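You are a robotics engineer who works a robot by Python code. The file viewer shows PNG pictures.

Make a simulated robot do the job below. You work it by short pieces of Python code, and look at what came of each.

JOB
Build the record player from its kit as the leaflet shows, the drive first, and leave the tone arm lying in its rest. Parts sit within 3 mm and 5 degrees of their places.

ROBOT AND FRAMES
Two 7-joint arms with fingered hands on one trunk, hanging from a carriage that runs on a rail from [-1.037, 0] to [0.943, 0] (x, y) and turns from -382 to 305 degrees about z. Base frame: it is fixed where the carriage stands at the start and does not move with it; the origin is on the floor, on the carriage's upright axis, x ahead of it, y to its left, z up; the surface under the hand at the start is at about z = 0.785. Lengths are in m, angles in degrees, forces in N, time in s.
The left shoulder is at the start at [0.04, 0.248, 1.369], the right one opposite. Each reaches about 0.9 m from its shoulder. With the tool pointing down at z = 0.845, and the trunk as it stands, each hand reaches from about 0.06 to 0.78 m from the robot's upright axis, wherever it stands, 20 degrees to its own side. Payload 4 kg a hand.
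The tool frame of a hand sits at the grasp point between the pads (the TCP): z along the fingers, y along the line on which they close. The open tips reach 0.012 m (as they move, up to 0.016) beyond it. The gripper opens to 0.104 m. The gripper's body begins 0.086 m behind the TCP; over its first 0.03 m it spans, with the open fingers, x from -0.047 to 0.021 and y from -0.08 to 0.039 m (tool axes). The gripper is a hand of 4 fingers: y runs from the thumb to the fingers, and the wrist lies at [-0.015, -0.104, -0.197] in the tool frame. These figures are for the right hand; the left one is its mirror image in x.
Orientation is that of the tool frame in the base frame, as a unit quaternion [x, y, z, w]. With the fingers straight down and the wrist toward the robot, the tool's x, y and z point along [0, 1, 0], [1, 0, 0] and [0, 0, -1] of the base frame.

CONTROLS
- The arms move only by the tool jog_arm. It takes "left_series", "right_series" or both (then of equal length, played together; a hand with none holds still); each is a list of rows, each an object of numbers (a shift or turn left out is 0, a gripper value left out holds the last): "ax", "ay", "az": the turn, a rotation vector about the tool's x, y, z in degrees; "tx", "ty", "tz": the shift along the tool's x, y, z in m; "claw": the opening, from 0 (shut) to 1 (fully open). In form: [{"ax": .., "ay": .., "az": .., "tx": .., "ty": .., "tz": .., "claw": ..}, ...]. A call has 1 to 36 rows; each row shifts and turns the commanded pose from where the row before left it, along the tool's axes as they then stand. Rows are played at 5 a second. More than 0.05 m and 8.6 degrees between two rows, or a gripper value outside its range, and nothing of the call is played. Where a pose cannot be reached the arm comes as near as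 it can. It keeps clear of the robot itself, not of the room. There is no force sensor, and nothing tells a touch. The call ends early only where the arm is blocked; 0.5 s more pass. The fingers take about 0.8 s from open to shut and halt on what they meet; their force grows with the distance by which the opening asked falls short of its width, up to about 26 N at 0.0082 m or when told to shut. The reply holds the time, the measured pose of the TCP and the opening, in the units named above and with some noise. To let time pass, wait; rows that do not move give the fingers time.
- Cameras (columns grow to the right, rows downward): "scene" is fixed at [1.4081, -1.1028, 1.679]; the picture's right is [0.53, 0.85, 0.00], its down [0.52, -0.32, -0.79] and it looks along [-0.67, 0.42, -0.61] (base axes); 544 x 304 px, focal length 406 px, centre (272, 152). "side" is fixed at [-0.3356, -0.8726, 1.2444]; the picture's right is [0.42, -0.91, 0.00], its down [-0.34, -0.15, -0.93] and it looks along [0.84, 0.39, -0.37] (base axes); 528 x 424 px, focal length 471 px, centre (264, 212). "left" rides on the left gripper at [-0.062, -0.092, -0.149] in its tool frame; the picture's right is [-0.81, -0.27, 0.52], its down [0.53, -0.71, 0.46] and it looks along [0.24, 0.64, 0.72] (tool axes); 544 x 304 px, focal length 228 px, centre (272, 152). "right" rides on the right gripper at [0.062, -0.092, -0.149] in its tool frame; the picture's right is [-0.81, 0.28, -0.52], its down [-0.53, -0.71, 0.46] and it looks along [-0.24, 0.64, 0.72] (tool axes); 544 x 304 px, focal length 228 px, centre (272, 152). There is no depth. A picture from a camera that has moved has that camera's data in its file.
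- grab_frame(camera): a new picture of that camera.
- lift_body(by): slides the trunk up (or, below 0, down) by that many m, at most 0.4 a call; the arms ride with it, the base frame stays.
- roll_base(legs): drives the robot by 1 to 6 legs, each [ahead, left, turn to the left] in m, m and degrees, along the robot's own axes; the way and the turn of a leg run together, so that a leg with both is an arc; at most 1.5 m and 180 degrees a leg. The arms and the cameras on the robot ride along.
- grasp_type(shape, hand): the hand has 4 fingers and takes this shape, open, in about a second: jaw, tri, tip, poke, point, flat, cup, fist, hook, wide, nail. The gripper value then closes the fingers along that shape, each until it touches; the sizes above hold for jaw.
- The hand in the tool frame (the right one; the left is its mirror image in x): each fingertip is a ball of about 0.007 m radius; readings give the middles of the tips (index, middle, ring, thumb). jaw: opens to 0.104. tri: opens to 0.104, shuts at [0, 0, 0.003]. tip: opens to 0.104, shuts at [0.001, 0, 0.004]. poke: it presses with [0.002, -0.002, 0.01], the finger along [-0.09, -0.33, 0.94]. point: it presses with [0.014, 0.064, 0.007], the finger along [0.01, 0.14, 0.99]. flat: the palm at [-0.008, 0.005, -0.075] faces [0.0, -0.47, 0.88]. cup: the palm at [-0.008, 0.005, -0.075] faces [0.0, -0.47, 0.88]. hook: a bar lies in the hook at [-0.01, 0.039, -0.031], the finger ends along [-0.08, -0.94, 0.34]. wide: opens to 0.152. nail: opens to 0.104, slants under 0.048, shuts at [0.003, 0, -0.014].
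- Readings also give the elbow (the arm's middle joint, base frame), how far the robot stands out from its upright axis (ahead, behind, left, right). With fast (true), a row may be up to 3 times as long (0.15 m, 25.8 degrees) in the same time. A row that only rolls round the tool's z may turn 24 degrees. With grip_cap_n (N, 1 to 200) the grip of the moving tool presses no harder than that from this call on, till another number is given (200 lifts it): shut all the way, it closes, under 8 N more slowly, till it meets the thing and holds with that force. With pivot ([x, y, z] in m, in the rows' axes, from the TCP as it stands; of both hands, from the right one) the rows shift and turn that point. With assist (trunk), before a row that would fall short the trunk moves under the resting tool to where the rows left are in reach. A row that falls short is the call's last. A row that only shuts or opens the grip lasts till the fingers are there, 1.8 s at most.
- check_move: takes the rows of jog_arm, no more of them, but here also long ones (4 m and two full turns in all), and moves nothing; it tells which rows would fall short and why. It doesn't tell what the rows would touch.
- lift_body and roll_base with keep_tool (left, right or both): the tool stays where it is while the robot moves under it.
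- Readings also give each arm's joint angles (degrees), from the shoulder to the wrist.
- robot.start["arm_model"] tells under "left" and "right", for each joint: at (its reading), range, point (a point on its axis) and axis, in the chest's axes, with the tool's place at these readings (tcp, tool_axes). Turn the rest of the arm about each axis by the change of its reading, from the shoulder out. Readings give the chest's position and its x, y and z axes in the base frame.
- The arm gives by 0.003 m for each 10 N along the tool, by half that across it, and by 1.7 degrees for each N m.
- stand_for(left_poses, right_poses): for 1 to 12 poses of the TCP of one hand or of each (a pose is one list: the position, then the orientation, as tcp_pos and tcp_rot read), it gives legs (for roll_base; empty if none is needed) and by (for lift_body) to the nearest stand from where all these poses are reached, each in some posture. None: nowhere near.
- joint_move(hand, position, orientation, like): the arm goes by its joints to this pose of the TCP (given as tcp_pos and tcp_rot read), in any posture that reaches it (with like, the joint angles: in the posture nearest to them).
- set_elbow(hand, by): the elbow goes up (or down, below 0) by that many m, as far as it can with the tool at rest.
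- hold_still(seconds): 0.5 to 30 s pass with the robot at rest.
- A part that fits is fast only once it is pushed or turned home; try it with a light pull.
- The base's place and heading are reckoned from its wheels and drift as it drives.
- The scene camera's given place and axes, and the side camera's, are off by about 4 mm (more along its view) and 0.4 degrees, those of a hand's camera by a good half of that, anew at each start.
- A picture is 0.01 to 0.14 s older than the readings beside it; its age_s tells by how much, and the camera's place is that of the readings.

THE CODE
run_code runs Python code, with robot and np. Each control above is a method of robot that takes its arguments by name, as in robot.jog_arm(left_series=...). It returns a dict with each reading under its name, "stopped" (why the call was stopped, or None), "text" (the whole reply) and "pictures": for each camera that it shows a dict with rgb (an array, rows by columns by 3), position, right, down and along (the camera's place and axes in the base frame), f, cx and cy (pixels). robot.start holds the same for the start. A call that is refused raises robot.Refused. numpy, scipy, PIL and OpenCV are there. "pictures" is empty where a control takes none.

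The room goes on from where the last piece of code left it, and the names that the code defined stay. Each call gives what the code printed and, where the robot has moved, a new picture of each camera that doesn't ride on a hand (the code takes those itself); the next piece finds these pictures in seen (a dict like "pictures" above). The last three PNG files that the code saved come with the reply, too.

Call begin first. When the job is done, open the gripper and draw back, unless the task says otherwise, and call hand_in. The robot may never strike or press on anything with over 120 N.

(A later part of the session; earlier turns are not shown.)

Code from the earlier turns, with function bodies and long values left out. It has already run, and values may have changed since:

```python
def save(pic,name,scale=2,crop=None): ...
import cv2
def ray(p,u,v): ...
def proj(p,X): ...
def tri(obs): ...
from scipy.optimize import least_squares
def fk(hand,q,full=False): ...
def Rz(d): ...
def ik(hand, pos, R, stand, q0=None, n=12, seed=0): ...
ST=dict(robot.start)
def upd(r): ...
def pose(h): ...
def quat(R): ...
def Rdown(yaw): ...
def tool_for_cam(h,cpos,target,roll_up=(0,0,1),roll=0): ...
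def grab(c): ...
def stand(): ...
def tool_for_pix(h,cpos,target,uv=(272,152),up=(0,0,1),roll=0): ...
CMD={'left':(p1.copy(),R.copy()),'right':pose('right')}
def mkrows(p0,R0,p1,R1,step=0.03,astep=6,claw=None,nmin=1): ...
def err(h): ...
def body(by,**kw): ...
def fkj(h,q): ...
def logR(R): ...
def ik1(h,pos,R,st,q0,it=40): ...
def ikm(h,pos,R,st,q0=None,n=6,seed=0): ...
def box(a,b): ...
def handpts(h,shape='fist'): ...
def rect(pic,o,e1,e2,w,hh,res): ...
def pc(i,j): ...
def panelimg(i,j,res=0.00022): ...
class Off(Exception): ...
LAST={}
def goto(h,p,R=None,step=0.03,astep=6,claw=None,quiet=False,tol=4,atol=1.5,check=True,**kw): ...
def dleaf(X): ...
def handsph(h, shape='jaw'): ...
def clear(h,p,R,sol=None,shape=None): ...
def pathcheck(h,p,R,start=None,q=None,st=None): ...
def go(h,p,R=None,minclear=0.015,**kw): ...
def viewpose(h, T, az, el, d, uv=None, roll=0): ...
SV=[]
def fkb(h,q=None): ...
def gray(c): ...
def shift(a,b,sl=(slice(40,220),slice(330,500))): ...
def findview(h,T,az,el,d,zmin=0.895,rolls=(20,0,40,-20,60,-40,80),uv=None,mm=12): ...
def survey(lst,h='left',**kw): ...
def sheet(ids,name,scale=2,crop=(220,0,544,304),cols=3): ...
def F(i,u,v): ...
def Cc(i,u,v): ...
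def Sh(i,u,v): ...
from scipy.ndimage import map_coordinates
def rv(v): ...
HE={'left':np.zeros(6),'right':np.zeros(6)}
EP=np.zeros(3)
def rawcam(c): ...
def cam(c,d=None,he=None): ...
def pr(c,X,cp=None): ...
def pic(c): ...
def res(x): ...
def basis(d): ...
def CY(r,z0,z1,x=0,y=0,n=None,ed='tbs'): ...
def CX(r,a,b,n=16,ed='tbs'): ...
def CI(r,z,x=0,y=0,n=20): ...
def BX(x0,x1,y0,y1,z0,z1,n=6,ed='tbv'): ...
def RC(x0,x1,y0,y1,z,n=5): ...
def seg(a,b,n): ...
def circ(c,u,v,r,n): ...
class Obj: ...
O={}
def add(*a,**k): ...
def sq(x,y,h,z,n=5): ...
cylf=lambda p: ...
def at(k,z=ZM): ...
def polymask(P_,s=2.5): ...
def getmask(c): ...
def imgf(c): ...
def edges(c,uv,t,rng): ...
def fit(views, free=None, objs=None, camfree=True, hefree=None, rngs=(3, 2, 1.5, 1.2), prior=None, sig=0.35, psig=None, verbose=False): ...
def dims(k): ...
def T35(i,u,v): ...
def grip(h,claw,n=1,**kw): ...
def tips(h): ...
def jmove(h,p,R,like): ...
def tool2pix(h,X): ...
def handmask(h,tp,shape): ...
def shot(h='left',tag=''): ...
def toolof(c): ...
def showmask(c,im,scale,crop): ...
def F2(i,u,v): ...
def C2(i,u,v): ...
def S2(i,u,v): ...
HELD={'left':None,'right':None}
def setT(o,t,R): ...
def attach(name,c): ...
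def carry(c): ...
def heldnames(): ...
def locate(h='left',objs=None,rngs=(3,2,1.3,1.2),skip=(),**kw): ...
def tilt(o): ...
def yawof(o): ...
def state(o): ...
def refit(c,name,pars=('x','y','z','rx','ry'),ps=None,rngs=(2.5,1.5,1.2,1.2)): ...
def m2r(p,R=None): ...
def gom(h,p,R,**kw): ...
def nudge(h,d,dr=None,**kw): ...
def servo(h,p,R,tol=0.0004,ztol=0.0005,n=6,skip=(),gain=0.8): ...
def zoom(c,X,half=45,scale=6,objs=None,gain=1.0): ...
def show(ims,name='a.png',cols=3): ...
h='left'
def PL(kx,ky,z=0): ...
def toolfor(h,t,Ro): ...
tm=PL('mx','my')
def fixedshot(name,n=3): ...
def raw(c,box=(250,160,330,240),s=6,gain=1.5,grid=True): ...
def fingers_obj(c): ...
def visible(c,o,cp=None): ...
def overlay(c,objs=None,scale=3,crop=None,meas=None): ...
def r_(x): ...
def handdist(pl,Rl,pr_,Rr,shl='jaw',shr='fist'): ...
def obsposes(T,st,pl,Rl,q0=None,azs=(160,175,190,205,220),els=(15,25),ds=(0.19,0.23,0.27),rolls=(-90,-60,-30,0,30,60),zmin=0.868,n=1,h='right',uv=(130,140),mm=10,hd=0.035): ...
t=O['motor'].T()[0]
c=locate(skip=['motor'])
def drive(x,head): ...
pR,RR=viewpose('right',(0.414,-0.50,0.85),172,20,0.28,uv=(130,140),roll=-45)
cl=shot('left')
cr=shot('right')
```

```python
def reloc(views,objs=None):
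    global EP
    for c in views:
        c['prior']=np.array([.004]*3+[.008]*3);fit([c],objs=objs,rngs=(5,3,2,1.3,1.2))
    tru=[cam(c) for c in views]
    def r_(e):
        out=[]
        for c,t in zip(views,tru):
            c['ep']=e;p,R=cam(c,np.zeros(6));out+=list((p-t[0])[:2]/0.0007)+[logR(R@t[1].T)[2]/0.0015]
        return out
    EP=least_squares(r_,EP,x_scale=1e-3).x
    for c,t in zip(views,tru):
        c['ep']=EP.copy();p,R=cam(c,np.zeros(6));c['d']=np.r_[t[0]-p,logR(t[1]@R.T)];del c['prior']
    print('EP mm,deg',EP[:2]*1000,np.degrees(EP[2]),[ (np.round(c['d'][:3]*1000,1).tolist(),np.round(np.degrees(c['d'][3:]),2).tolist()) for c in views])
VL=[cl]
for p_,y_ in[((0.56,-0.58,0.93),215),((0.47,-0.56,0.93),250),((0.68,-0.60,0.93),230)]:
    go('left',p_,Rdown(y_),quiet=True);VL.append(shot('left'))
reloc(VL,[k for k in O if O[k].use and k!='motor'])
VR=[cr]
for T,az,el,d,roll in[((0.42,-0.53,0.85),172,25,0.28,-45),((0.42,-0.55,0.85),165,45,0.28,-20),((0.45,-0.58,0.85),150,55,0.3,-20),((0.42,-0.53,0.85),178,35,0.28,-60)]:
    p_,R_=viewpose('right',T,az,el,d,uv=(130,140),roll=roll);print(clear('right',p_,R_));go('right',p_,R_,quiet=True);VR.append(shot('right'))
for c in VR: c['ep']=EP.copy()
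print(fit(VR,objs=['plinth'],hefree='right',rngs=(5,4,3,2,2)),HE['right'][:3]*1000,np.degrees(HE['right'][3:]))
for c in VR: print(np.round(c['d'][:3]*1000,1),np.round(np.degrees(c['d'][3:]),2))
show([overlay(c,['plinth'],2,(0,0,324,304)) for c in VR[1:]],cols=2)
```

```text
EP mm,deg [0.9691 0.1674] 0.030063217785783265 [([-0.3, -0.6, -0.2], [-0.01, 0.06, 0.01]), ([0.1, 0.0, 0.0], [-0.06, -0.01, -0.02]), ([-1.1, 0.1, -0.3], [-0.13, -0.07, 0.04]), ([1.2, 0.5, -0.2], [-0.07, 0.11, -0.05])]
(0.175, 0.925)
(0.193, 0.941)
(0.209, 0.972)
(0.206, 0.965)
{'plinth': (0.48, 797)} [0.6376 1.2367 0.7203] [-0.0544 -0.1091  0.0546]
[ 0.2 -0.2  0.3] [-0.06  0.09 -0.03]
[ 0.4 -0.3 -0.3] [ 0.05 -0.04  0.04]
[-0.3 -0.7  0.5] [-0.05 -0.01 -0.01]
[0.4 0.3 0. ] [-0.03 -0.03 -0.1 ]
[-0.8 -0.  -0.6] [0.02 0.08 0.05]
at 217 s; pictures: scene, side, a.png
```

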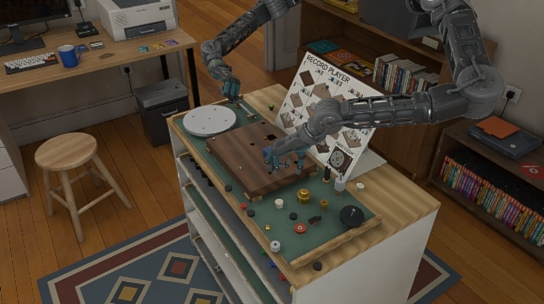

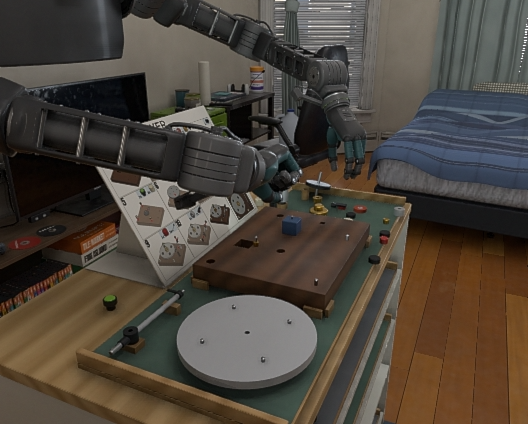

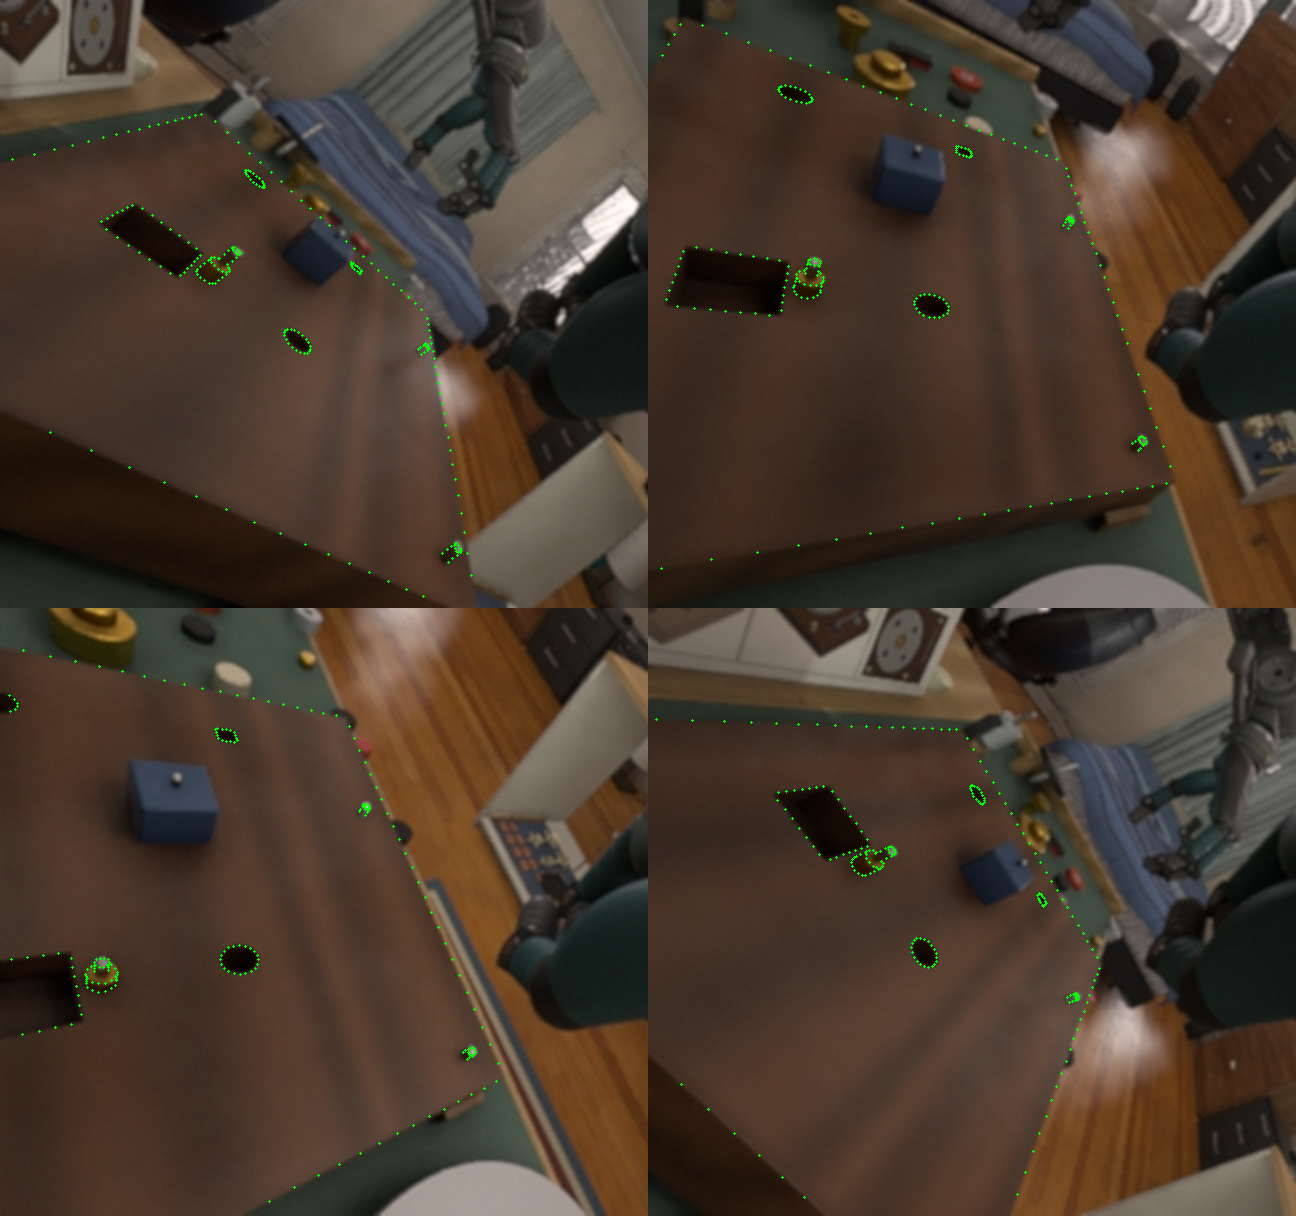

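```python
def edges(c,uv,t,rng):
    blur=c.get('h')=='right';k=8 if blur else 4;pad=k/8+1
    n=np.stack([-t[:,1],t[:,0]],1);s=np.arange(-rng-pad,rng+pad+0.01,0.25)
    Pp=uv[:,None,None,:]+s[None,:,None,None]*n[:,None,None,:]+np.array([-.8,0,.8])[None,None,:,None]*t[:,None,None,:]-0.5
    pro=np.stack([map_coordinates(f,[Pp[...,1],Pp[...,0]],order=1,mode='nearest').mean(2) for f in imgf(c)],-1)
    g=np.linalg.norm(pro[:,k:]-pro[:,:-k],axis=2);s2=s[k//2:-k//2]
    g=(g[:,:-2]+2*g[:,1:-1]+g[:,2:])/4;s2=s2[1:-1]
    pk=np.zeros_like(g,bool);pk[:,1:-1]=(g[:,1:-1]>=g[:,:-2])&(g[:,1:-1]>g[:,2:])
    sc=np.sqrt(g)*pk*np.exp(-0.5*(s2/rng)**2*1.5)*(abs(s2)<=rng);k=np.clip(sc.argmax(1),1,g.shape[1]-2);i=np.arange(len(k))
    a,b,cc=g[i,k-1],g[i,k],g[i,k+1];off=s2[k]+0.25*np.clip(0.5*(a-cc)/(a-2*b+cc-1e-9),-1,1)
    w=np.clip((b-3.5)/12,0,1)*(sc.max(1)>0)*(0.6 if blur else 1)
    return uv+off[:,None]*n,n,w
_shot1=shot
def shot(h='left',tag='',n=2):
    c=_shot1(h,tag)
    if n>1: c['rgb']=np.mean([np.asarray(c['rgb'],float)]+[np.asarray(grab(h)['rgb'],float) for _ in range(n-1)],0).round().astype(np.uint8)
    return c
ROBJ=['plinth']
def look2(skip=()):
    a=locate('left',skip=skip);fingers_obj(a);b=locate('right',objs=[k for k in ROBJ if k not in heldnames() and k not in skip],rngs=(4,2.5,2,2));fingers_obj(b);return a,b
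def watch(T,az=172,el=20,d=0.26,roll=-45):
    p_,R_=viewpose('right',T,az,el,d,uv=(130,140),roll=roll);print('watch clear',clear('right',p_,R_));gom('right',p_,R_,quiet=True)
watch((0.42,-0.505,0.85),d=0.255)
g=O['motor'].T()[0]
gom(h,g+[0.01,-0.03,0.085],Rdown(215),quiet=True);a1,b1=look2(['motor'])
gom(h,g+[0,0,0.075],Rdown(180),quiet=True);a2,b2=look2(['motor'])
for c in VL+VR: c['old']=True
fit([a1,a2,b2]+VL[:3]+VR,{'motor':['x','y','rz','a','b0','r','h2','h']},objs=['motor'],camfree=False,rngs=(3,2,1.5,1.5),verbose=True)
show([zoom(c,g+[0,0,0.015],30,6,['motor'],1.3) for c in [a1,a2,b2,VL[0],VL[1],VR[2],VR[3],VR[4]]],cols=4)
print(ST['left_joint angles'],ST['left_elbow'])
```

```text
watch clear (0.138, 0.903)
motor (0.53, 568) x=503.1(0.0) y=-550.2(0.0) rz=0.7(0.1) a=15.3(0.0) b0=0.3(0.1) r=1.6(0.0) h2=36.1(0.1) h=29.3(0.1)
[46.5, 42.2, -60.5, 87.4, 87.3, -59.9, -50.8] [0.8517, -0.3106, 1.1508]
at 221 s; pictures: scene, side, a.png
```

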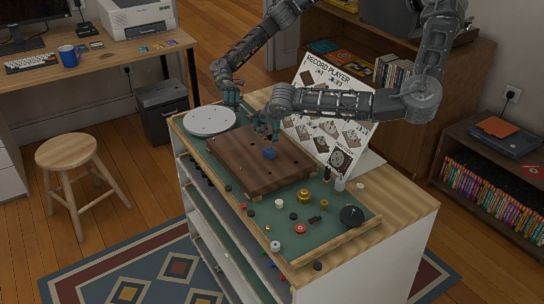

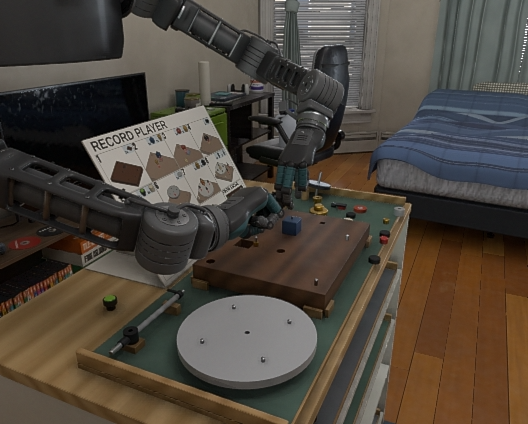

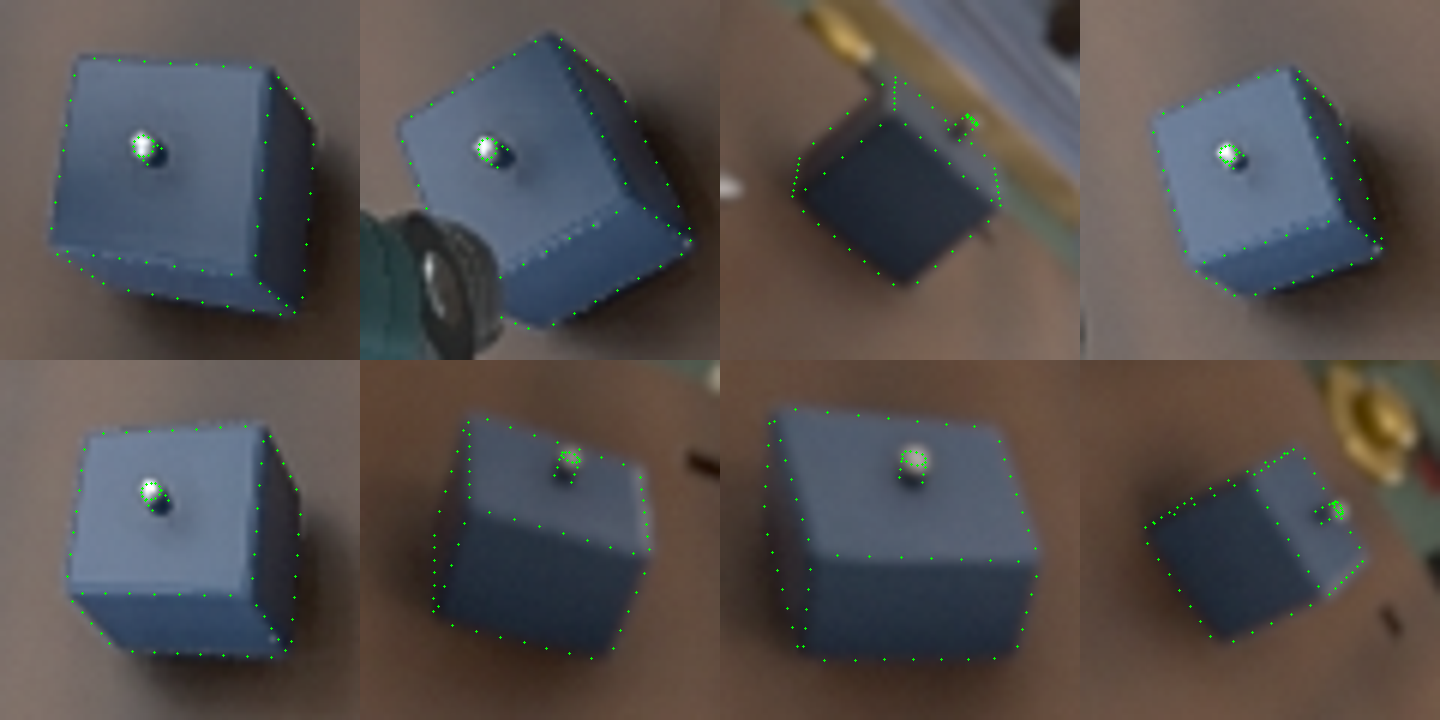

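```python
O['motor'].p.update(a=0.0156,b0=0.0006,h=0.029,b=0.0005)
R=Rdown(180.6);g=O['motor'].T()[0]+[0,0,0.0262]
grip(h,0.42)
gom(h,g+[0,0,0.02],R,step=0.012,quiet=True);servo(h,g+[0,0,0.02],R,tol=0.001,ztol=0.001)
nudge(h,[0,0,-0.02],step=0.005);servo(h,g,R)
SIX=('x','y','z','rx','ry','rz');PS={'z':0.001,'rx':0.05,'ry':0.05}
a,b=look2(['motor']);T0=O['motor'].T();print('true',state('motor'));print(refit([a,b],'motor',SIX,PS),'before',state('motor'))
i0=[zoom(a,g-[0,0,0.012],35,6,['motor'],1.3),zoom(b,g-[0,0,0.012],35,6,['motor'],1.3)]
grip(h,0,grip_cap_n=12);a,b=look2(['motor']);print(refit([a,b],'motor',SIX,PS),'closed',state('motor'));attach('motor',a)
i1=[zoom(a,g-[0,0,0.012],35,6,['motor'],1.3),zoom(b,g-[0,0,0.012],35,6,['motor'],1.3)]
nudge(h,[0,0,0.02],step=0.005);a,b=look2();print('pred',state('motor'));print(refit([a,b],'motor',SIX,PS),'lifted',state('motor'))
i2=[zoom(a,g+[0,0,0.008],35,6,['motor'],1.3),zoom(b,g+[0,0,0.008],35,6,['motor'],1.3)]
show([i0[0],i1[0],i2[0],i0[1],i1[1],i2[1]])
```

```text
servo 1 err [-0.58  0.31  0.7 ] [ 0.09 -0.06 -0.27]
servo 6 err [-0.75 -0.05  0.5 ] [ 0.08 -0.04 -0.24]
true motor pos [ 503.1 -550.2  839. ] tilt [0. 0.] yaw 0.7
(0.5, 44) before motor pos [ 503.1 -550.   839.4] tilt [ 0.8 -1.2] yaw -0.1
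(0.35, 36) closed motor pos [ 504.9 -550.1  839.4] tilt [-2.3 -0.9] yaw 1.3
pred motor pos [ 505.2 -549.4  858.7] tilt [-2.4 -0.9] yaw 1.3
(0.43, 43) lifted motor pos [ 505.5 -549.8  859.2] tilt [-2.3 -0.2] yaw 1.5
at 230 s; pictures: scene, side, a.png
```

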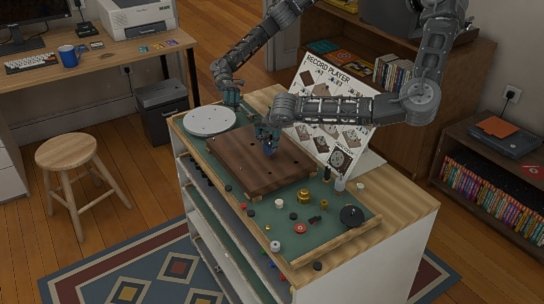

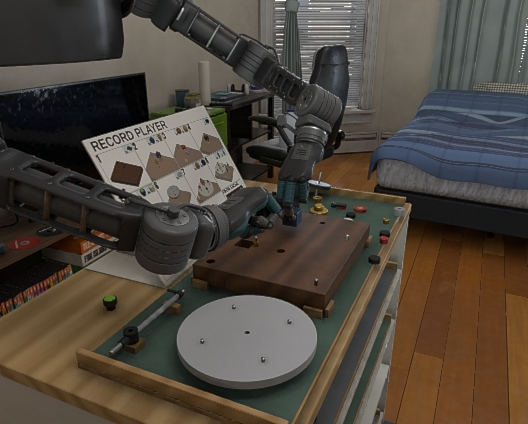

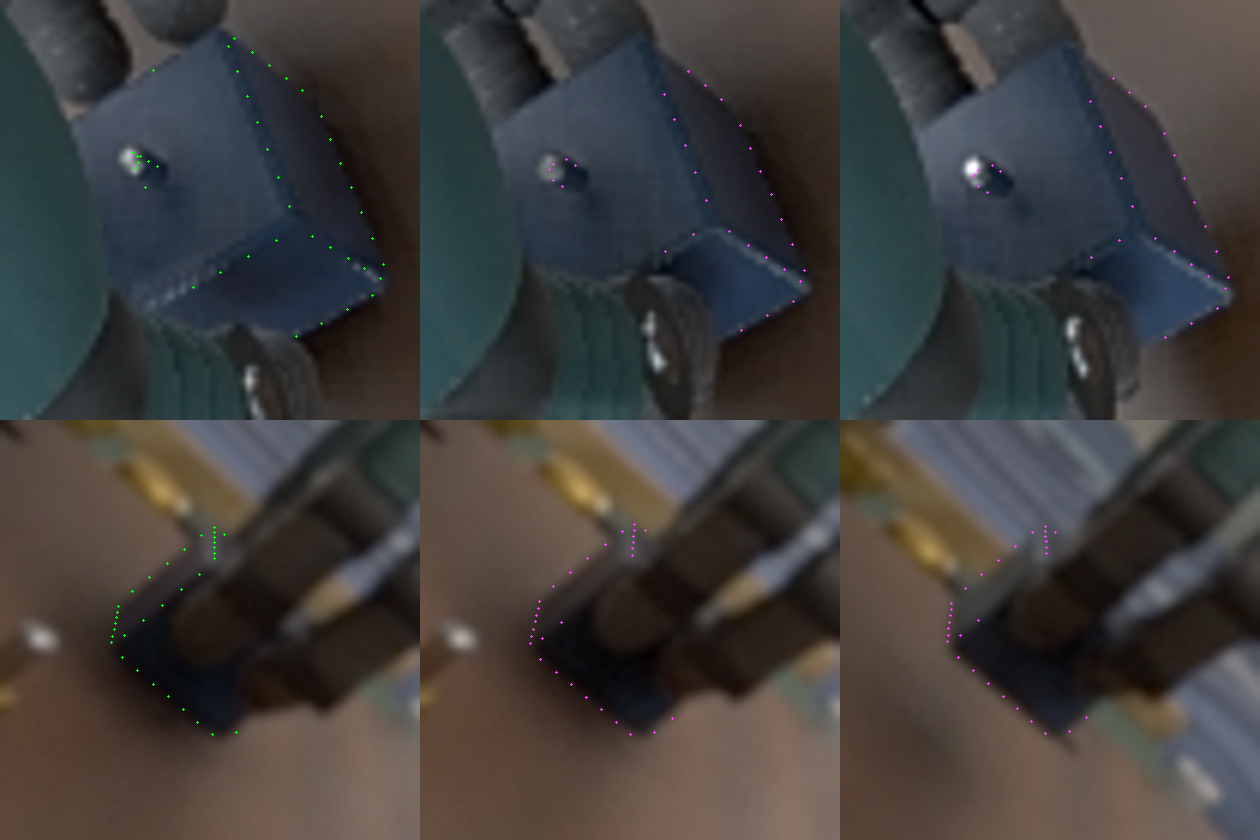

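```python
def upright(name,yaw=None):
    R=O[name].T()[1]
    if yaw is not None: return Rz(yaw)
    ax=np.cross(R[:,2],[0,0,1]);return rv(ax)@R
def align(h,t,Ro,tol=0.0004,ztol=0.0005,n=10,rtol=0.006):
    for i in range(n+1):
        c=locate(h);name=HELD[h][0];ta,Ra=O[name].T();e=np.array(t)-ta;er=logR(Ro@Ra.T)
        if (np.linalg.norm(e[:2])<tol and abs(e[2])<ztol and np.linalg.norm(er)<rtol+0.003) or i==n: break
        dr=er if np.linalg.norm(er)>rtol else None
        d=e*(1 if np.linalg.norm(e)>0.0015 else 0.6)
        if dr is not None: d=d+np.cross(er,toolof(c)[0]-ta)
        nudge(h,d,dr)
    print('align',i,'err',np.round(e*1000,2),np.round(np.degrees(er),2));return c
def inhand(name,pars=('x','y','z','rx','ry'),ps=None,h='left'):
    a,b=look2();t0,R0=O[name].T();r=refit([a,b],name,pars,ps or PS);attach(name,a if h=='left' else b);t1,R1=O[name].T()
    print('inhand',r,'shift',np.round((t1-t0)*1000,1),np.round(np.degrees(logR(R1@R0.T)),1),state(name));return a,b
def pair(a,b,X,half=35,objs=None,gain=1.3): return [zoom(a,X,half,210/half,objs,gain),zoom(b,X,half,210/half,objs,gain)]
attach('motor',a)
nudge(h,[0,0,0.02],step=0.01)
p,R=toolfor(h,tm+[0,0,0.035],np.eye(3));print(handdist(p,R,*CMD['right']),pathcheck(h,p,R));gom(h,p,R,step=0.015,quiet=True)
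p,R=toolfor(h,tm+[0,0,0.006],np.eye(3));gom(h,p,R,step=0.008,quiet=True)
a,b=inhand('motor',SIX);align(h,tm+[0,0,0.006],np.eye(3),tol=0.0006);a,b=inhand('motor',SIX);print(tm,ST['left_joint angles'],ST['left_elbow'])
show(pair(a,b,tm+[0,0,0.012])+pair(a,b,tm+[0,0,0.012],objs=[]),cols=2)
```

```text
0.03884957355482774 (0.071, 0.883, 49.0, array([ 42.,  36., -63.,  95.,  75., -55., -38.]))
inhand (0.32, 32) shift [0.3 0.2 0.2] [-0.7 -1.3  0.4] motor pos [ 412.6 -485.7  843.8] tilt [-1.3  0.8] yaw 0.4
align 2 err [0.25 0.4  0.07] [-0.07  0.04  0.07]
inhand (0.25, 28) shift [ 0.2 -0.   0.2] [-0.3 -0.4  0.3] motor pos [ 413.8 -486.9  845.2] tilt [-0.4  0.2] yaw 0.2
[ 0.4138 -0.4865  0.839 ] [41.2, 35.0, -64.5, 90.7, 78.5, -51.8, -42.9] [0.8155, -0.3058, 1.1119]
at 236 s; pictures: scene, side, a.png
```

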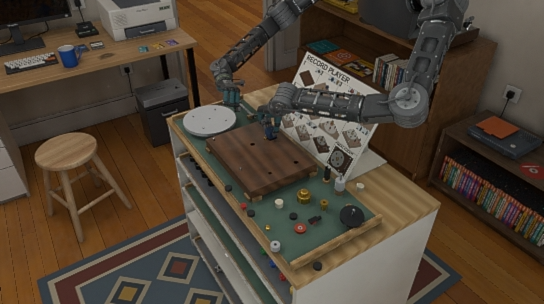

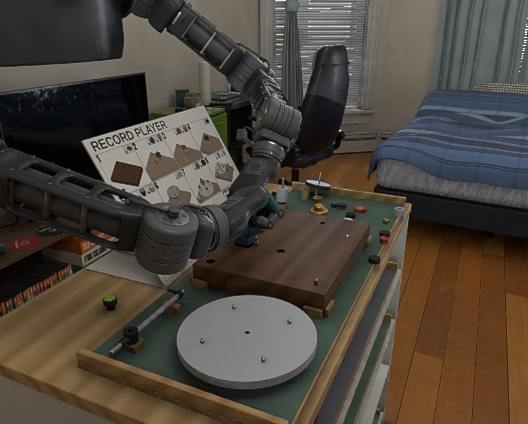

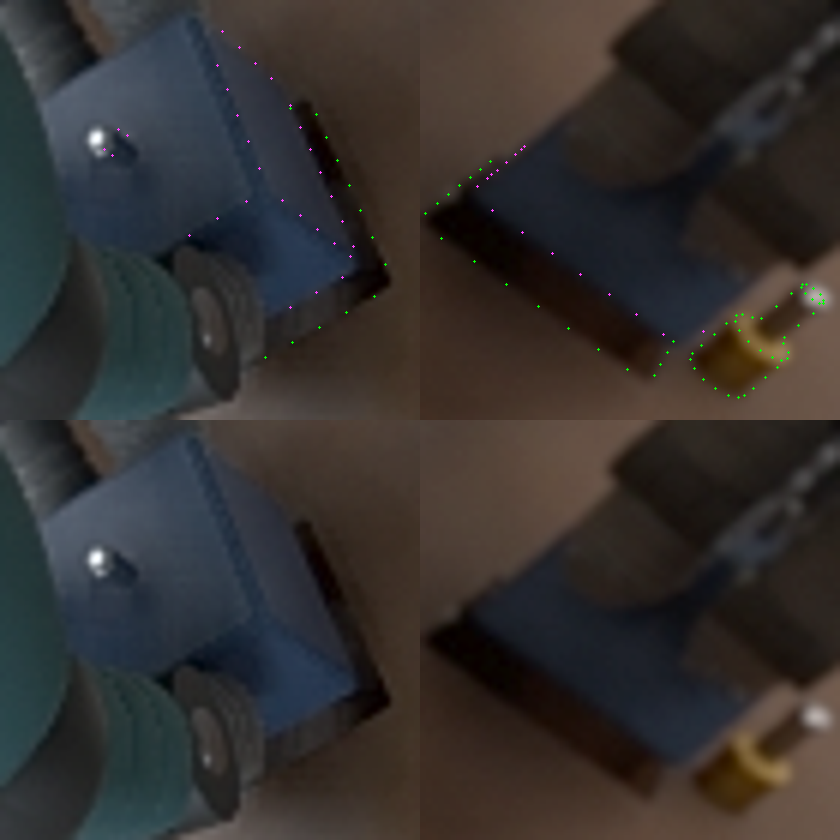

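```python
def zcmd(h): return CMD[h][0][2]
def push(h,steps,maxlag=0.002,center=None,axis=(0,0,-1),fitpart=True):
    ax=np.array(axis,float);c=locate(h);name=HELD[h][0] if HELD[h] else None;p0=toolof(c)[0];tot=0;lag=0
    for s in steps:
        d=ax*s
        if center is not None and name:
            e=np.array(center)-O[name].T()[0];e-=ax*(e@ax);d=d+np.clip(e*0.5,-0.0005,0.0005)
        nudge(h,d,step=0.004,check=False);tot+=s;c=locate(h);p=toolof(c)[0];lag=tot-(p-p0)@ax;msg=''
        if name and fitpart:
            T=O[name].T();r=refit(c,name,('x','y','z'),{'x':0.0007,'y':0.0007,'z':0.0015});t1=O[name].T()[0];msg=' slip %s %s'%(np.round((t1-T[0])*1000,1),r);setT(O[name],*T)
        print('  cmd %.1f lag %.1f'%(tot*1000,lag*1000),np.round((O[name].T()[0] if name else p)*1000,1),msg)
        if lag>maxlag: print('  blocked');break
    return c,lag
align(h,tm+[0,0,0.0012],np.eye(3),tol=0.00035)
c,lag=push(h,[0.003,0.003,0.004,0.004,0.003],center=tm)
a,b=look2();show(pair(a,b,tm+[0,0,0.005]),cols=2)
```

```text
align 10 err [-0.57  0.17  0.17] [-0.07  0.04 -0.18]
  cmd 3.0 lag 0.3 [ 414.3 -486.9  837.3]  slip [ 0.   0.1 -0.5] (0.56, 13)
  cmd 6.0 lag -0.5 [ 414.  -487.3  833.5]  slip [ 0.   0.1 -0.3] (0.48, 10)
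  cmd 10.0 lag 0.3 [ 414.  -486.7  830.3]  slip [ 0.5 -0.3 -0.2] (0.47, 8)
  cmd 14.0 lag 1.4 [ 413.8 -486.6  827.4]  slip [ 0.5 -0.3 -0. ] (0.44, 8)
  cmd 17.0 lag 4.2 [ 413.6 -487.5  827.2]  slip [ 0.5 -0.1 -0.1] (0.46, 9)
  blocked
at 243 s; pictures: scene, side, a.png
```

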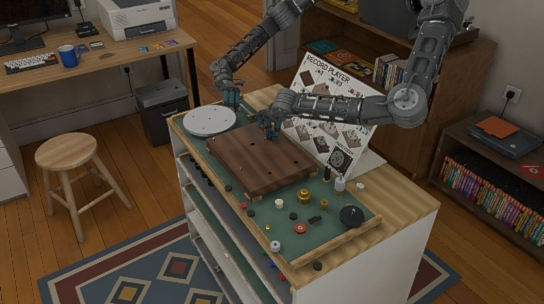

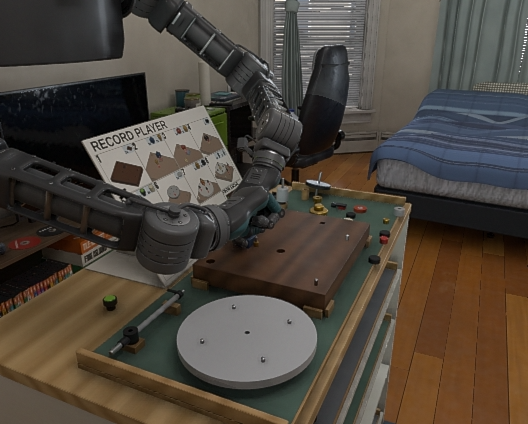

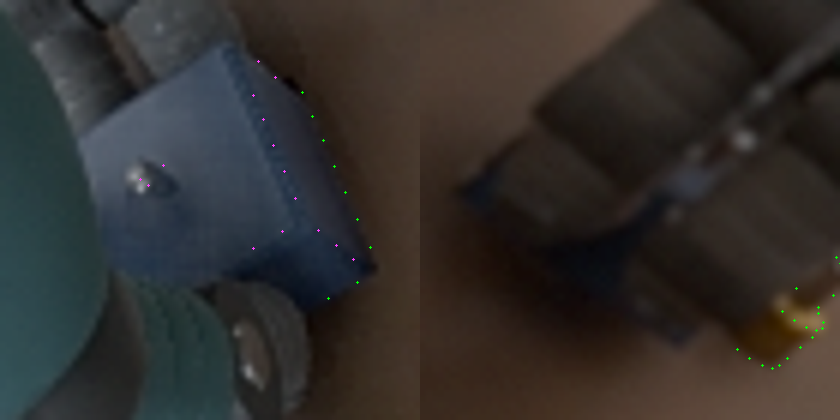

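```python
nudge(h,[0,0,0.0035],check=False);grip(h,0.42);HELD[h]=None;nudge(h,[0,0,0.04],step=0.01)
def measure(name,pars=('x','y','z','rx','ry'),ps=None,rngs=(5,3,2,1.5,1.5)):
    a,b=look2([name]);s={'z':0.004,'rx':0.03,'ry':0.03};s.update(ps or {});r=refit([a,b],name,pars,s,rngs);print('measure',r,state(name));return a,b
setT(O['motor'],[tm[0],tm[1],0.825],np.eye(3))
a,b=look2(['motor']);show(pair(a,b,tm+[0,0,0.005]),cols=2)
```

```text
at 247 s; pictures: scene, side, a.png
```

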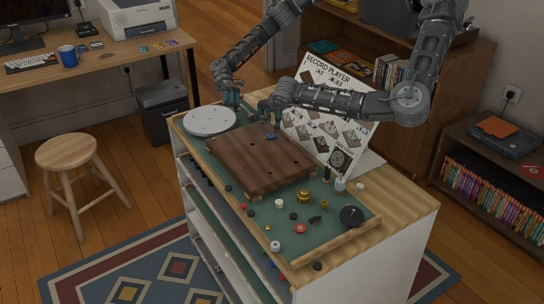

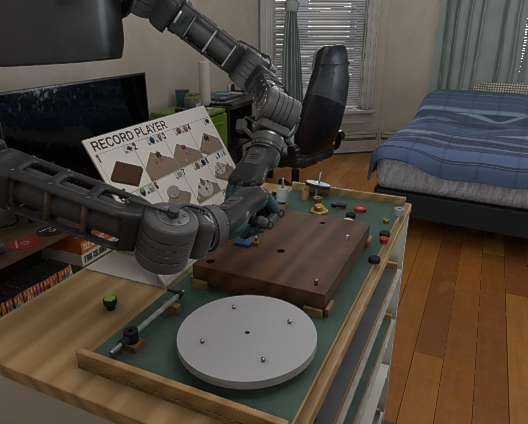

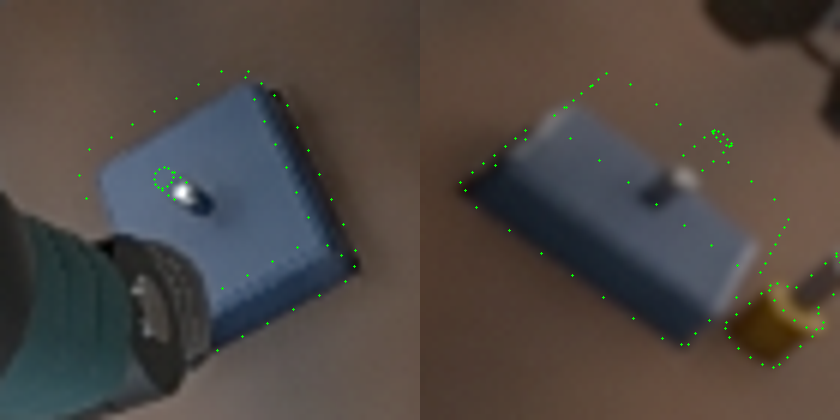

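```python
setT(O['motor'],[tm[0],tm[1],0.818],np.eye(3));a,b=measure('motor',SIX,{'z':0.003})
im=pair(a,b,tm+[0,0,0.005])
cb=[c for c in SV if c.get('h')=='left'][-3];print('blocked tool',toolof(cb)[0],cb['tips'],(cb['tips']@toolof(cb)[1].T+toolof(cb)[0]))
nudge(h,[0,0,0.02])
upd(robot.grasp_type(shape='poke',hand=h));print(tips(h),ST['left_width']);grip(h,0);print(tips(h),ST['left_width'])
a,b=look2();im+=[zoom(a,toolof(a)[0],70,3,[],1.3),zoom(b,toolof(a)[0],70,3,[],1.3)];show(im,cols=2)
```

```text
measure (0.56, 69) motor pos [ 413.8 -486.7  817.8] tilt [-1.  -0.2] yaw -0.4
blocked tool [ 0.4135 -0.4882  0.8517] [[-0.009   0.0199  0.0042]
 [ 0.0085  0.0193  0.0041]
 [ 0.0256 -0.0039 -0.0663]
 [-0.0012 -0.022   0.0031]] [[ 0.3936 -0.4788  0.8489]
 [ 0.3939 -0.4963  0.8488]
 [ 0.4215 -0.5146  0.9173]
 [ 0.4353 -0.4873  0.8471]]
[[-0.0019  0.0039  0.0048]
 [ 0.0091 -0.0032 -0.0441]
 [ 0.025  -0.0065 -0.0507]
 [-0.0096  0.0005 -0.0393]] 0.0
[[-0.0025  0.0005  0.0028]
 [ 0.0099 -0.0033 -0.0473]
 [ 0.0252 -0.0067 -0.0551]
 [-0.0059 -0.0031 -0.0411]] 0.0
at 249 s; pictures: scene, side, a.png
```

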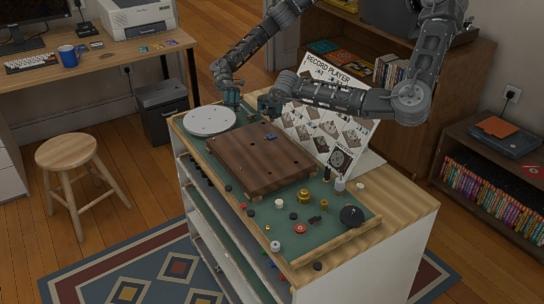

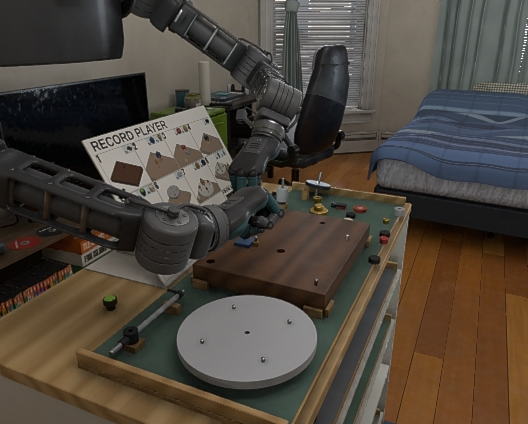

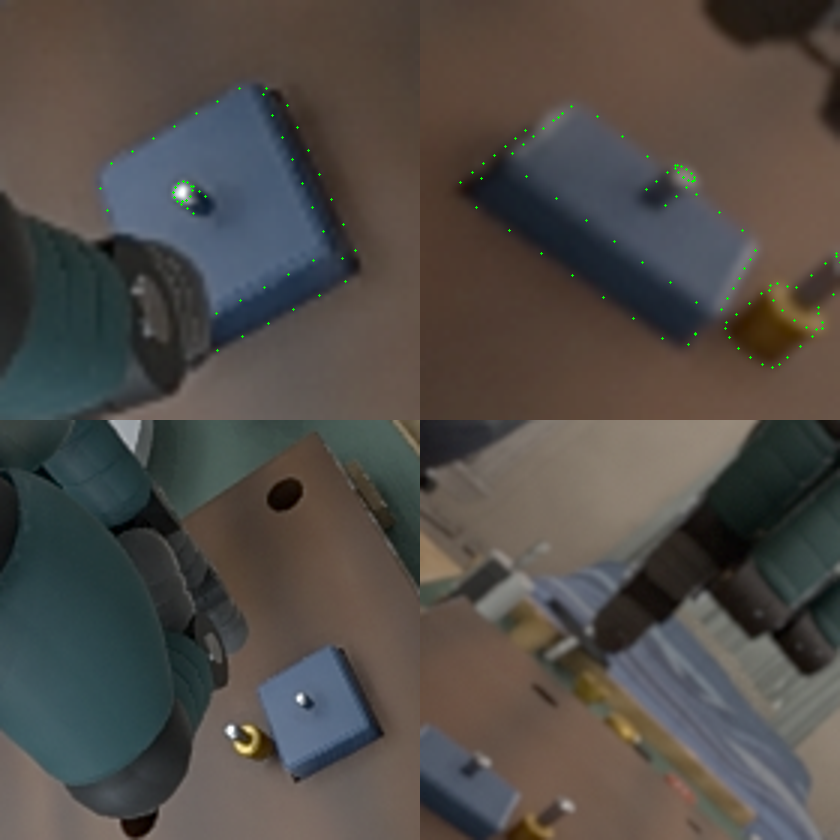

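```python
def tipw(c,i=0):
    p,R=toolof(c);return p+R@c['tips'][i]
def press(h,X,R,maxlag=0.005,maxd=0.014,step=0.002,skip=(),hover=0.003,tol=0.0008,back=0.02):
    X=np.array(X,float);tp=tips(h)[0];p=X+[0,0,0.0075+hover]-R@tp
    gom(h,p+[0,0,0.012],R,step=0.015,quiet=True);nudge(h,[0,0,-0.012],step=0.006);c=servo(h,p,R,tol=tol,ztol=0.001,skip=skip,n=4)
    z0=tipw(c)[2];tot=0;log=[]
    while tot<maxd+hover:
        nudge(h,[0,0,-step],check=False);tot+=step;c=locate(h,skip=skip);t=tipw(c);lag=tot-(z0-t[2]);log.append('%.0f:%.1f'%(tot*1000,(t[2]-0.0075-X[2])*1000))
        if lag>maxlag: break
    print('press cmd:tip-above-top',' '.join(log),'lag %.1f'%(lag*1000),'tip',np.round((t-X)*1000,1))
    nudge(h,[0,0,tot+back],step=0.008,check=False);return c
c=press(h,[tm[0]-0.0105,tm[1],0.8468],Rdown(180),skip=['motor'])
nudge(h,[0,0,0.015]);a,b=measure('motor',SIX,{'z':0.003})
show([zoom(c,tm+[0,0,0.005],35,6,[],1.3)]+pair(a,b,tm+[0,0,0.005]))
```

```text
servo 1 err [-0.69  0.27  0.71] [0.06 0.04 0.07]
left at [ 0.4007 -0.4889  0.8584] err mm/deg [-3.4 -1.   7.6] [-0.2  0.3 -0.1] w 0.0
['clock: 254.9', "left joints allow a turn about the tool's z of: [130.0, -160.0]"]
press cmd:tip-above-top 2:1.0 4:-0.5 6:-1.6 8:-0.9 10:-0.4 lag 7.3 tip [ 0.7 -0.3  7.1]
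left at [ 0.4036 -0.4867  0.8799] err mm/deg [ 2.9  2.2 -8.5] [ 0.2 -0.3  0.1] w 0.0
['clock: 256.2', "left joints allow a turn about the tool's z of: [150.0, -150.0]"]
measure (0.53, 77) motor pos [ 414.3 -486.6  817.8] tilt [-1.2 -0.9] yaw -0.0
at 257 s; pictures: scene, side, a.png
```

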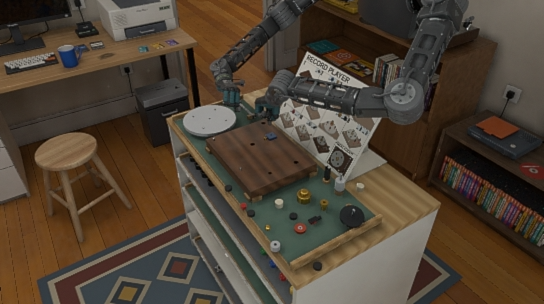

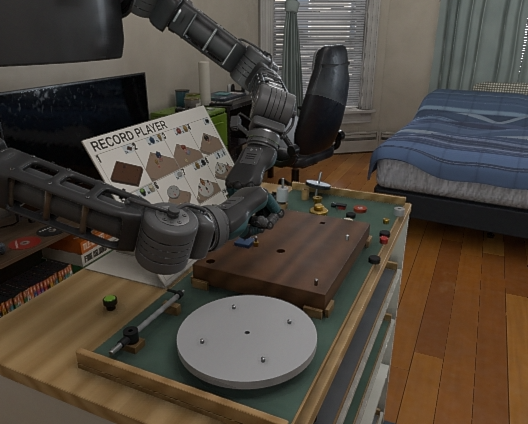

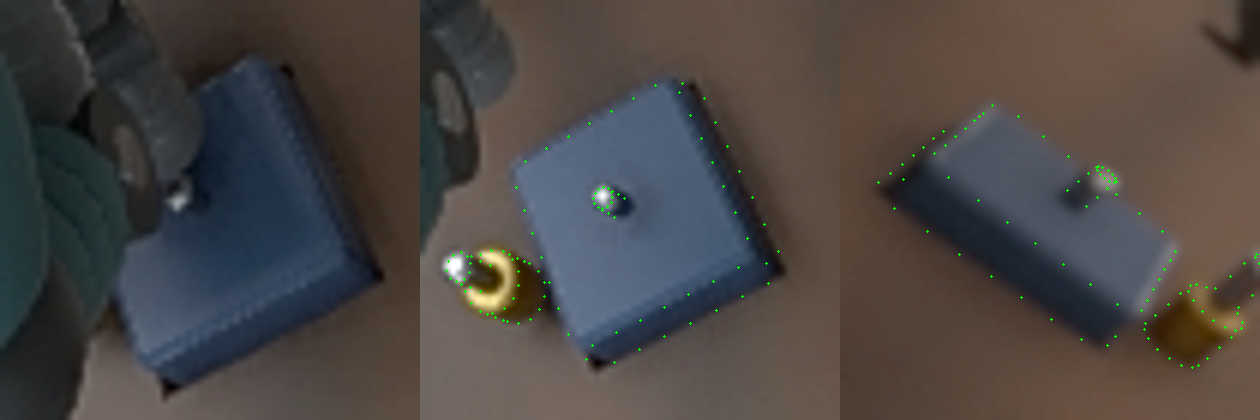

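```python
def goto(h,p,R=None,step=0.03,astep=6,claw=None,quiet=False,tol=7,atol=1.5,check=True,**kw):
    p0,R0=CMD[h];p=np.array(p,float);R=R0 if R is None else R
    rows=mkrows(p0,R0,p,R,step,astep,claw);assert len(rows)<=36,len(rows)
    r=upd(robot.jog_arm(**{h+'_series':rows},**kw));LAST['r']=r
    CMD[h]=(p.copy(),R.copy());e=err(h)
    extra=[l for l in r['text'].split('\n') if not l.startswith(('left_','right_','chest','trunk','stands','robot x','clock','left joints allow','right joints allow'))]
    bad=r['stopped'] or (check and (np.linalg.norm(e[0])>tol or np.linalg.norm(e[1])>atol))
    if not quiet or bad: print(h,'at',pose(h)[0],'err mm/deg',*e,'w',ST[h+'_width'])
    if extra: print('NOTE',extra)
    if bad: CMD[h]=pose(h);raise Off()
    return r
def shape(h,s,w=None):
    if ST[h+'_shape']!=s: upd(robot.grasp_type(shape=s,hand=h))
    if w is not None: grip(h,min(1,w/0.104))
def travel(h,p,R,z=0.92,step=0.03):
    # up, across, down
    p=np.array(p,float);pc_,Rc=CMD[h];pr_,Rr=m2r(p,R);z=max(z,pr_[2])
    if pc_[2]<z-0.003: go(h,[pc_[0],pc_[1],z],Rc,step=0.015,quiet=True)
    go(h,[pr_[0],pr_[1],z],Rr,step=step,quiet=True)
    if pr_[2]<z-0.001: go(h,pr_,Rr,step=0.012,quiet=True)
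def approach(name,gz,R,w,h='left',shp='tri',off=(0,0,0),above=0.035,z=0.92,pars=('x','y')):
    g=O[name].T()[0]+[0,0,gz]+R@np.array(off)
    if ST[h+'_shape']!=shp and CMD[h][0][2]<0.90: go(h,[*CMD[h][0][:2],0.905],quiet=True)
    shape(h,shp,w);travel(h,g+[0,0,above],R,z);O['hand_left'].on=False
    c=locate(h,skip=[name]);t0=O[name].T()[0];r=refit(c,name,pars);d=O[name].T()[0]-t0;print('seen',r,'moved',np.round(d*1000,1))
    if r is None or r[1]<12 or r[0]>0.6 or np.linalg.norm(d)>0.0015: save(zoom(c,t0,80,4),'a.png',1);raise Off('part not where expected')
    O[name].p['x']-=d[0]/2;O[name].p['y']-=d[1]/2;g=g+d/2
    e=g+[0,0,above]-toolof(c)[0];nudge(h,e+[0,0,-above+0.004],logR(R@toolof(c)[1].T),step=0.008)
    c=servo(h,g+[0,0,0.0],R,tol=0.0005,ztol=0.0005,n=5);return c
def grasp(name,cap=8,h='left',pars=('x','y','rx','ry'),lift=0.012,half=28,dz=0.01):
    c0=SV[-1];X=O[name].T()[0]+[0,0,dz];T0=O[name].T();i0=zoom(c0,X,half,180/half,[name],1.3)
    r=refit(c0,name,pars,PS);print('before',r,state(name));setT(O[name],*T0)
    grip(h,0,grip_cap_n=cap);c=locate(h,skip=[name]);r=refit(c,name,pars,PS);attach(name,c);print('closed',r,state(name),'w',ST[h+'_width'],np.round(tips(h)[[0,1,3]]*1000,1).tolist());i1=zoom(c,X,half,180/half,[name],1.3)
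    nudge(h,[0,0,lift],step=0.004);c=locate(h);t0=O[name].T()[0];r=refit(c,name,pars+('z',),dict(PS,z=0.0004));attach(name,c);print('lifted',r,state(name),'shift',np.round((O[name].T()[0]-t0)*1000,1))
    return [i0,i1,zoom(c,X+[0,0,lift],half,180/half,[name],1.3),zoom(c,X+[0,0,lift],half,180/half,[],1.3)]
o=O['bearing'];print(o.p);o.p.update(z=0.795,h=0.0202,h2=0.030)
c=approach('bearing',0.030-0.004+0.0035,Rdown(265),0.036)
show(grasp('bearing',dz=0.018),cols=4)
```

```text
{'x': np.float64(0.7618062195855198), 'y': np.float64(-0.5202159431336073), 'z': np.float64(0.7966101919084819), 'rx': 0.0, 'ry': 0.0, 'rz': np.float64(0.0), 'r': np.float64(0.007521786040070967), 'h': np.float64(0.018579512473218936), 'r2': np.float64(0.011968090214325823), 'h2': np.float64(0.02840456912126389), 'ri': np.float64(0.003953935752047483)}
seen (0.23, 57) moved [ 0.  -0.2  0. ]
servo 5 err [-0.19  0.32  0.31] [ 0.07  0.1  -0.18]
before (0.24, 54) bearing pos [ 761.9 -520.7  795. ] tilt [-0.   0.8] yaw 0.0
closed (0.19, 26) bearing pos [ 762.  -520.8  795. ] tilt [-0.5  0.7] yaw 0.0 w 0.0142 [[-9.5, 13.4, 4.0], [9.3, 12.9, 3.7], [-0.6, -18.3, 3.1]]
lifted (0.18, 26) bearing pos [ 762.7 -521.1  807.3] tilt [-0.3  0.8] yaw 0.0 shift [-0.1  0.  -0. ]
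at 274 s; pictures: scene, side, a.png
```

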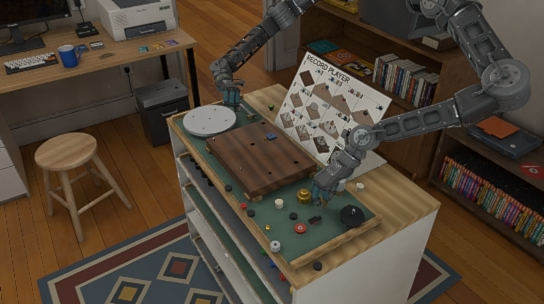

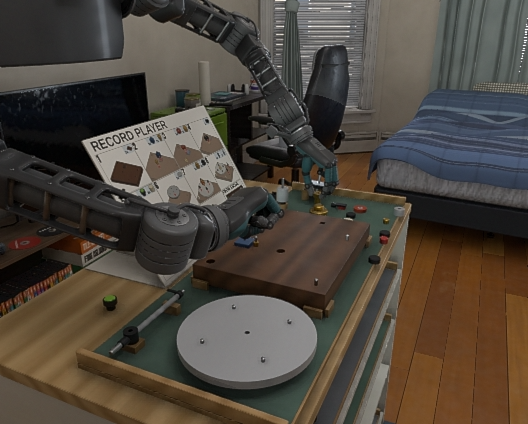

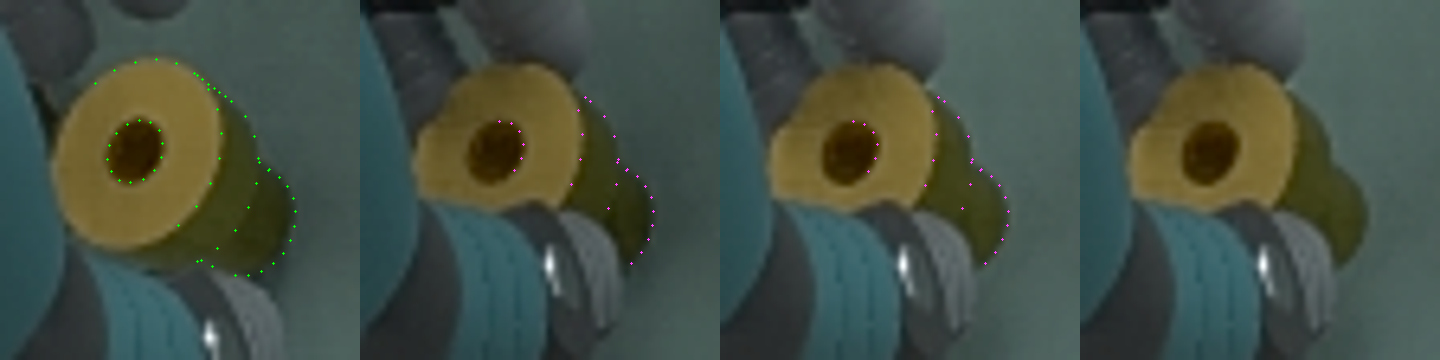

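```python
def polymask0(P_,k=3):
    m=np.zeros((304,544),np.uint8);cv2.fillPoly(m,[np.array(P_,np.int32)],1);return cv2.dilate(m,np.ones((k,k),np.uint8))>0
BASEM=polymask0([(0,108),(52,124),(144,100),(192,85),(222,91),(236,108),(238,135),(246,152),(254,170),(261,190),(263,205),(262,235),(240,246),(200,236),(176,232),(120,280),(106,304),(0,304)])
def handmask(h,tp,shape):
    m=(BASEM if h=='left' else BASEM[:,::-1]).astype(np.uint8).copy();sx=1 if h=='left' else -1
    def cap(a,b,r0,r1):
        for t in np.linspace(0,1,8):
            uv,z=tool2pix(h,a+(b-a)*t);cv2.circle(m,(int(uv[0,0]),int(uv[0,1])),int(227.9*(r0+(r1-r0)*t)/z[0]+1.0),1,-1)
    t=tp[3];j=t+([0,-0.008,-0.019] if shape!='nail' else [0,-0.02,-0.012]);k=np.array([0.002*sx,-0.024+0.45*t[1],-0.058]);cap(t,j,0.0072,0.0088);cap(j,k,0.0088,0.012)
    return m>0
def ownfingers(c):
    if 'own' not in c:
        L=[]
        for i in range(3):
            t=c['tips'][i]
            if t[2]<-0.03: continue
            k=np.array([t[0],0.028+0.25*t[1],-0.06]);d=(t-k)/np.linalg.norm(t-k);L+=[CX(0.0072,t-d*0.012,t+d*0.007,ed=''),CX(0.0105,k-d*0.02,t-d*0.012,ed='')]
        c['own']=Obj('own',lambda p:L,(0,0,0))
    setT(c['own'],*toolof(c));return c['own']
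def visible(c,o,cp=None):
    cp=cp or cam(c);X,T=o.samples(cp[0]);uv=pr(c,X,cp);H,W=c['rgb'].shape[:2]
    ok=((X-cp[0])@cp[1][:,2]>0.03)&(uv[:,0]>4)&(uv[:,0]<W-4)&(uv[:,1]>4)&(uv[:,1]<H-4)
    m=getmask(c)
    if m is not None: ok&=~m[np.clip(uv[:,1].astype(int),0,H-1),np.clip(uv[:,0].astype(int),0,W-1)]
    if 'tips' in c and c['shape']!='fist' and ok.any(): ok[ok]&=~ownfingers(c).hits(cp[0],X[ok],0.0)
    for o2 in O.values():
        if not ok.any(): break
        if o2.on and getattr(o2,'hand',0)!=c.get('h') and not (hasattr(o2,'hand') and c.get('old')): ok[ok]&=~o2.hits(cp[0],X[ok],0.00015 if o2 is o else 0.0003)
    t=pr(c,X+T*1e-4,cp)-uv;t/=np.linalg.norm(t,axis=1)[:,None]+1e-12
    return ok,uv,t
tb=PL('bx','by')
watch((0.42,-0.555,0.85),az=168,el=20,d=0.26,roll=-45)
p,R=toolfor(h,tb+[0,0,0.006],upright('bearing'));print(handdist(p,R,*CMD['right']),pathcheck(h,p,R))
```

```text
watch clear (0.164, 0.905)
0.05965007222479479 (0.005, 0.827, 34.5, array([ 36.,  22., -60.,  92.,  10., -75.,  63.]))
at 275 s; pictures: scene, side
```

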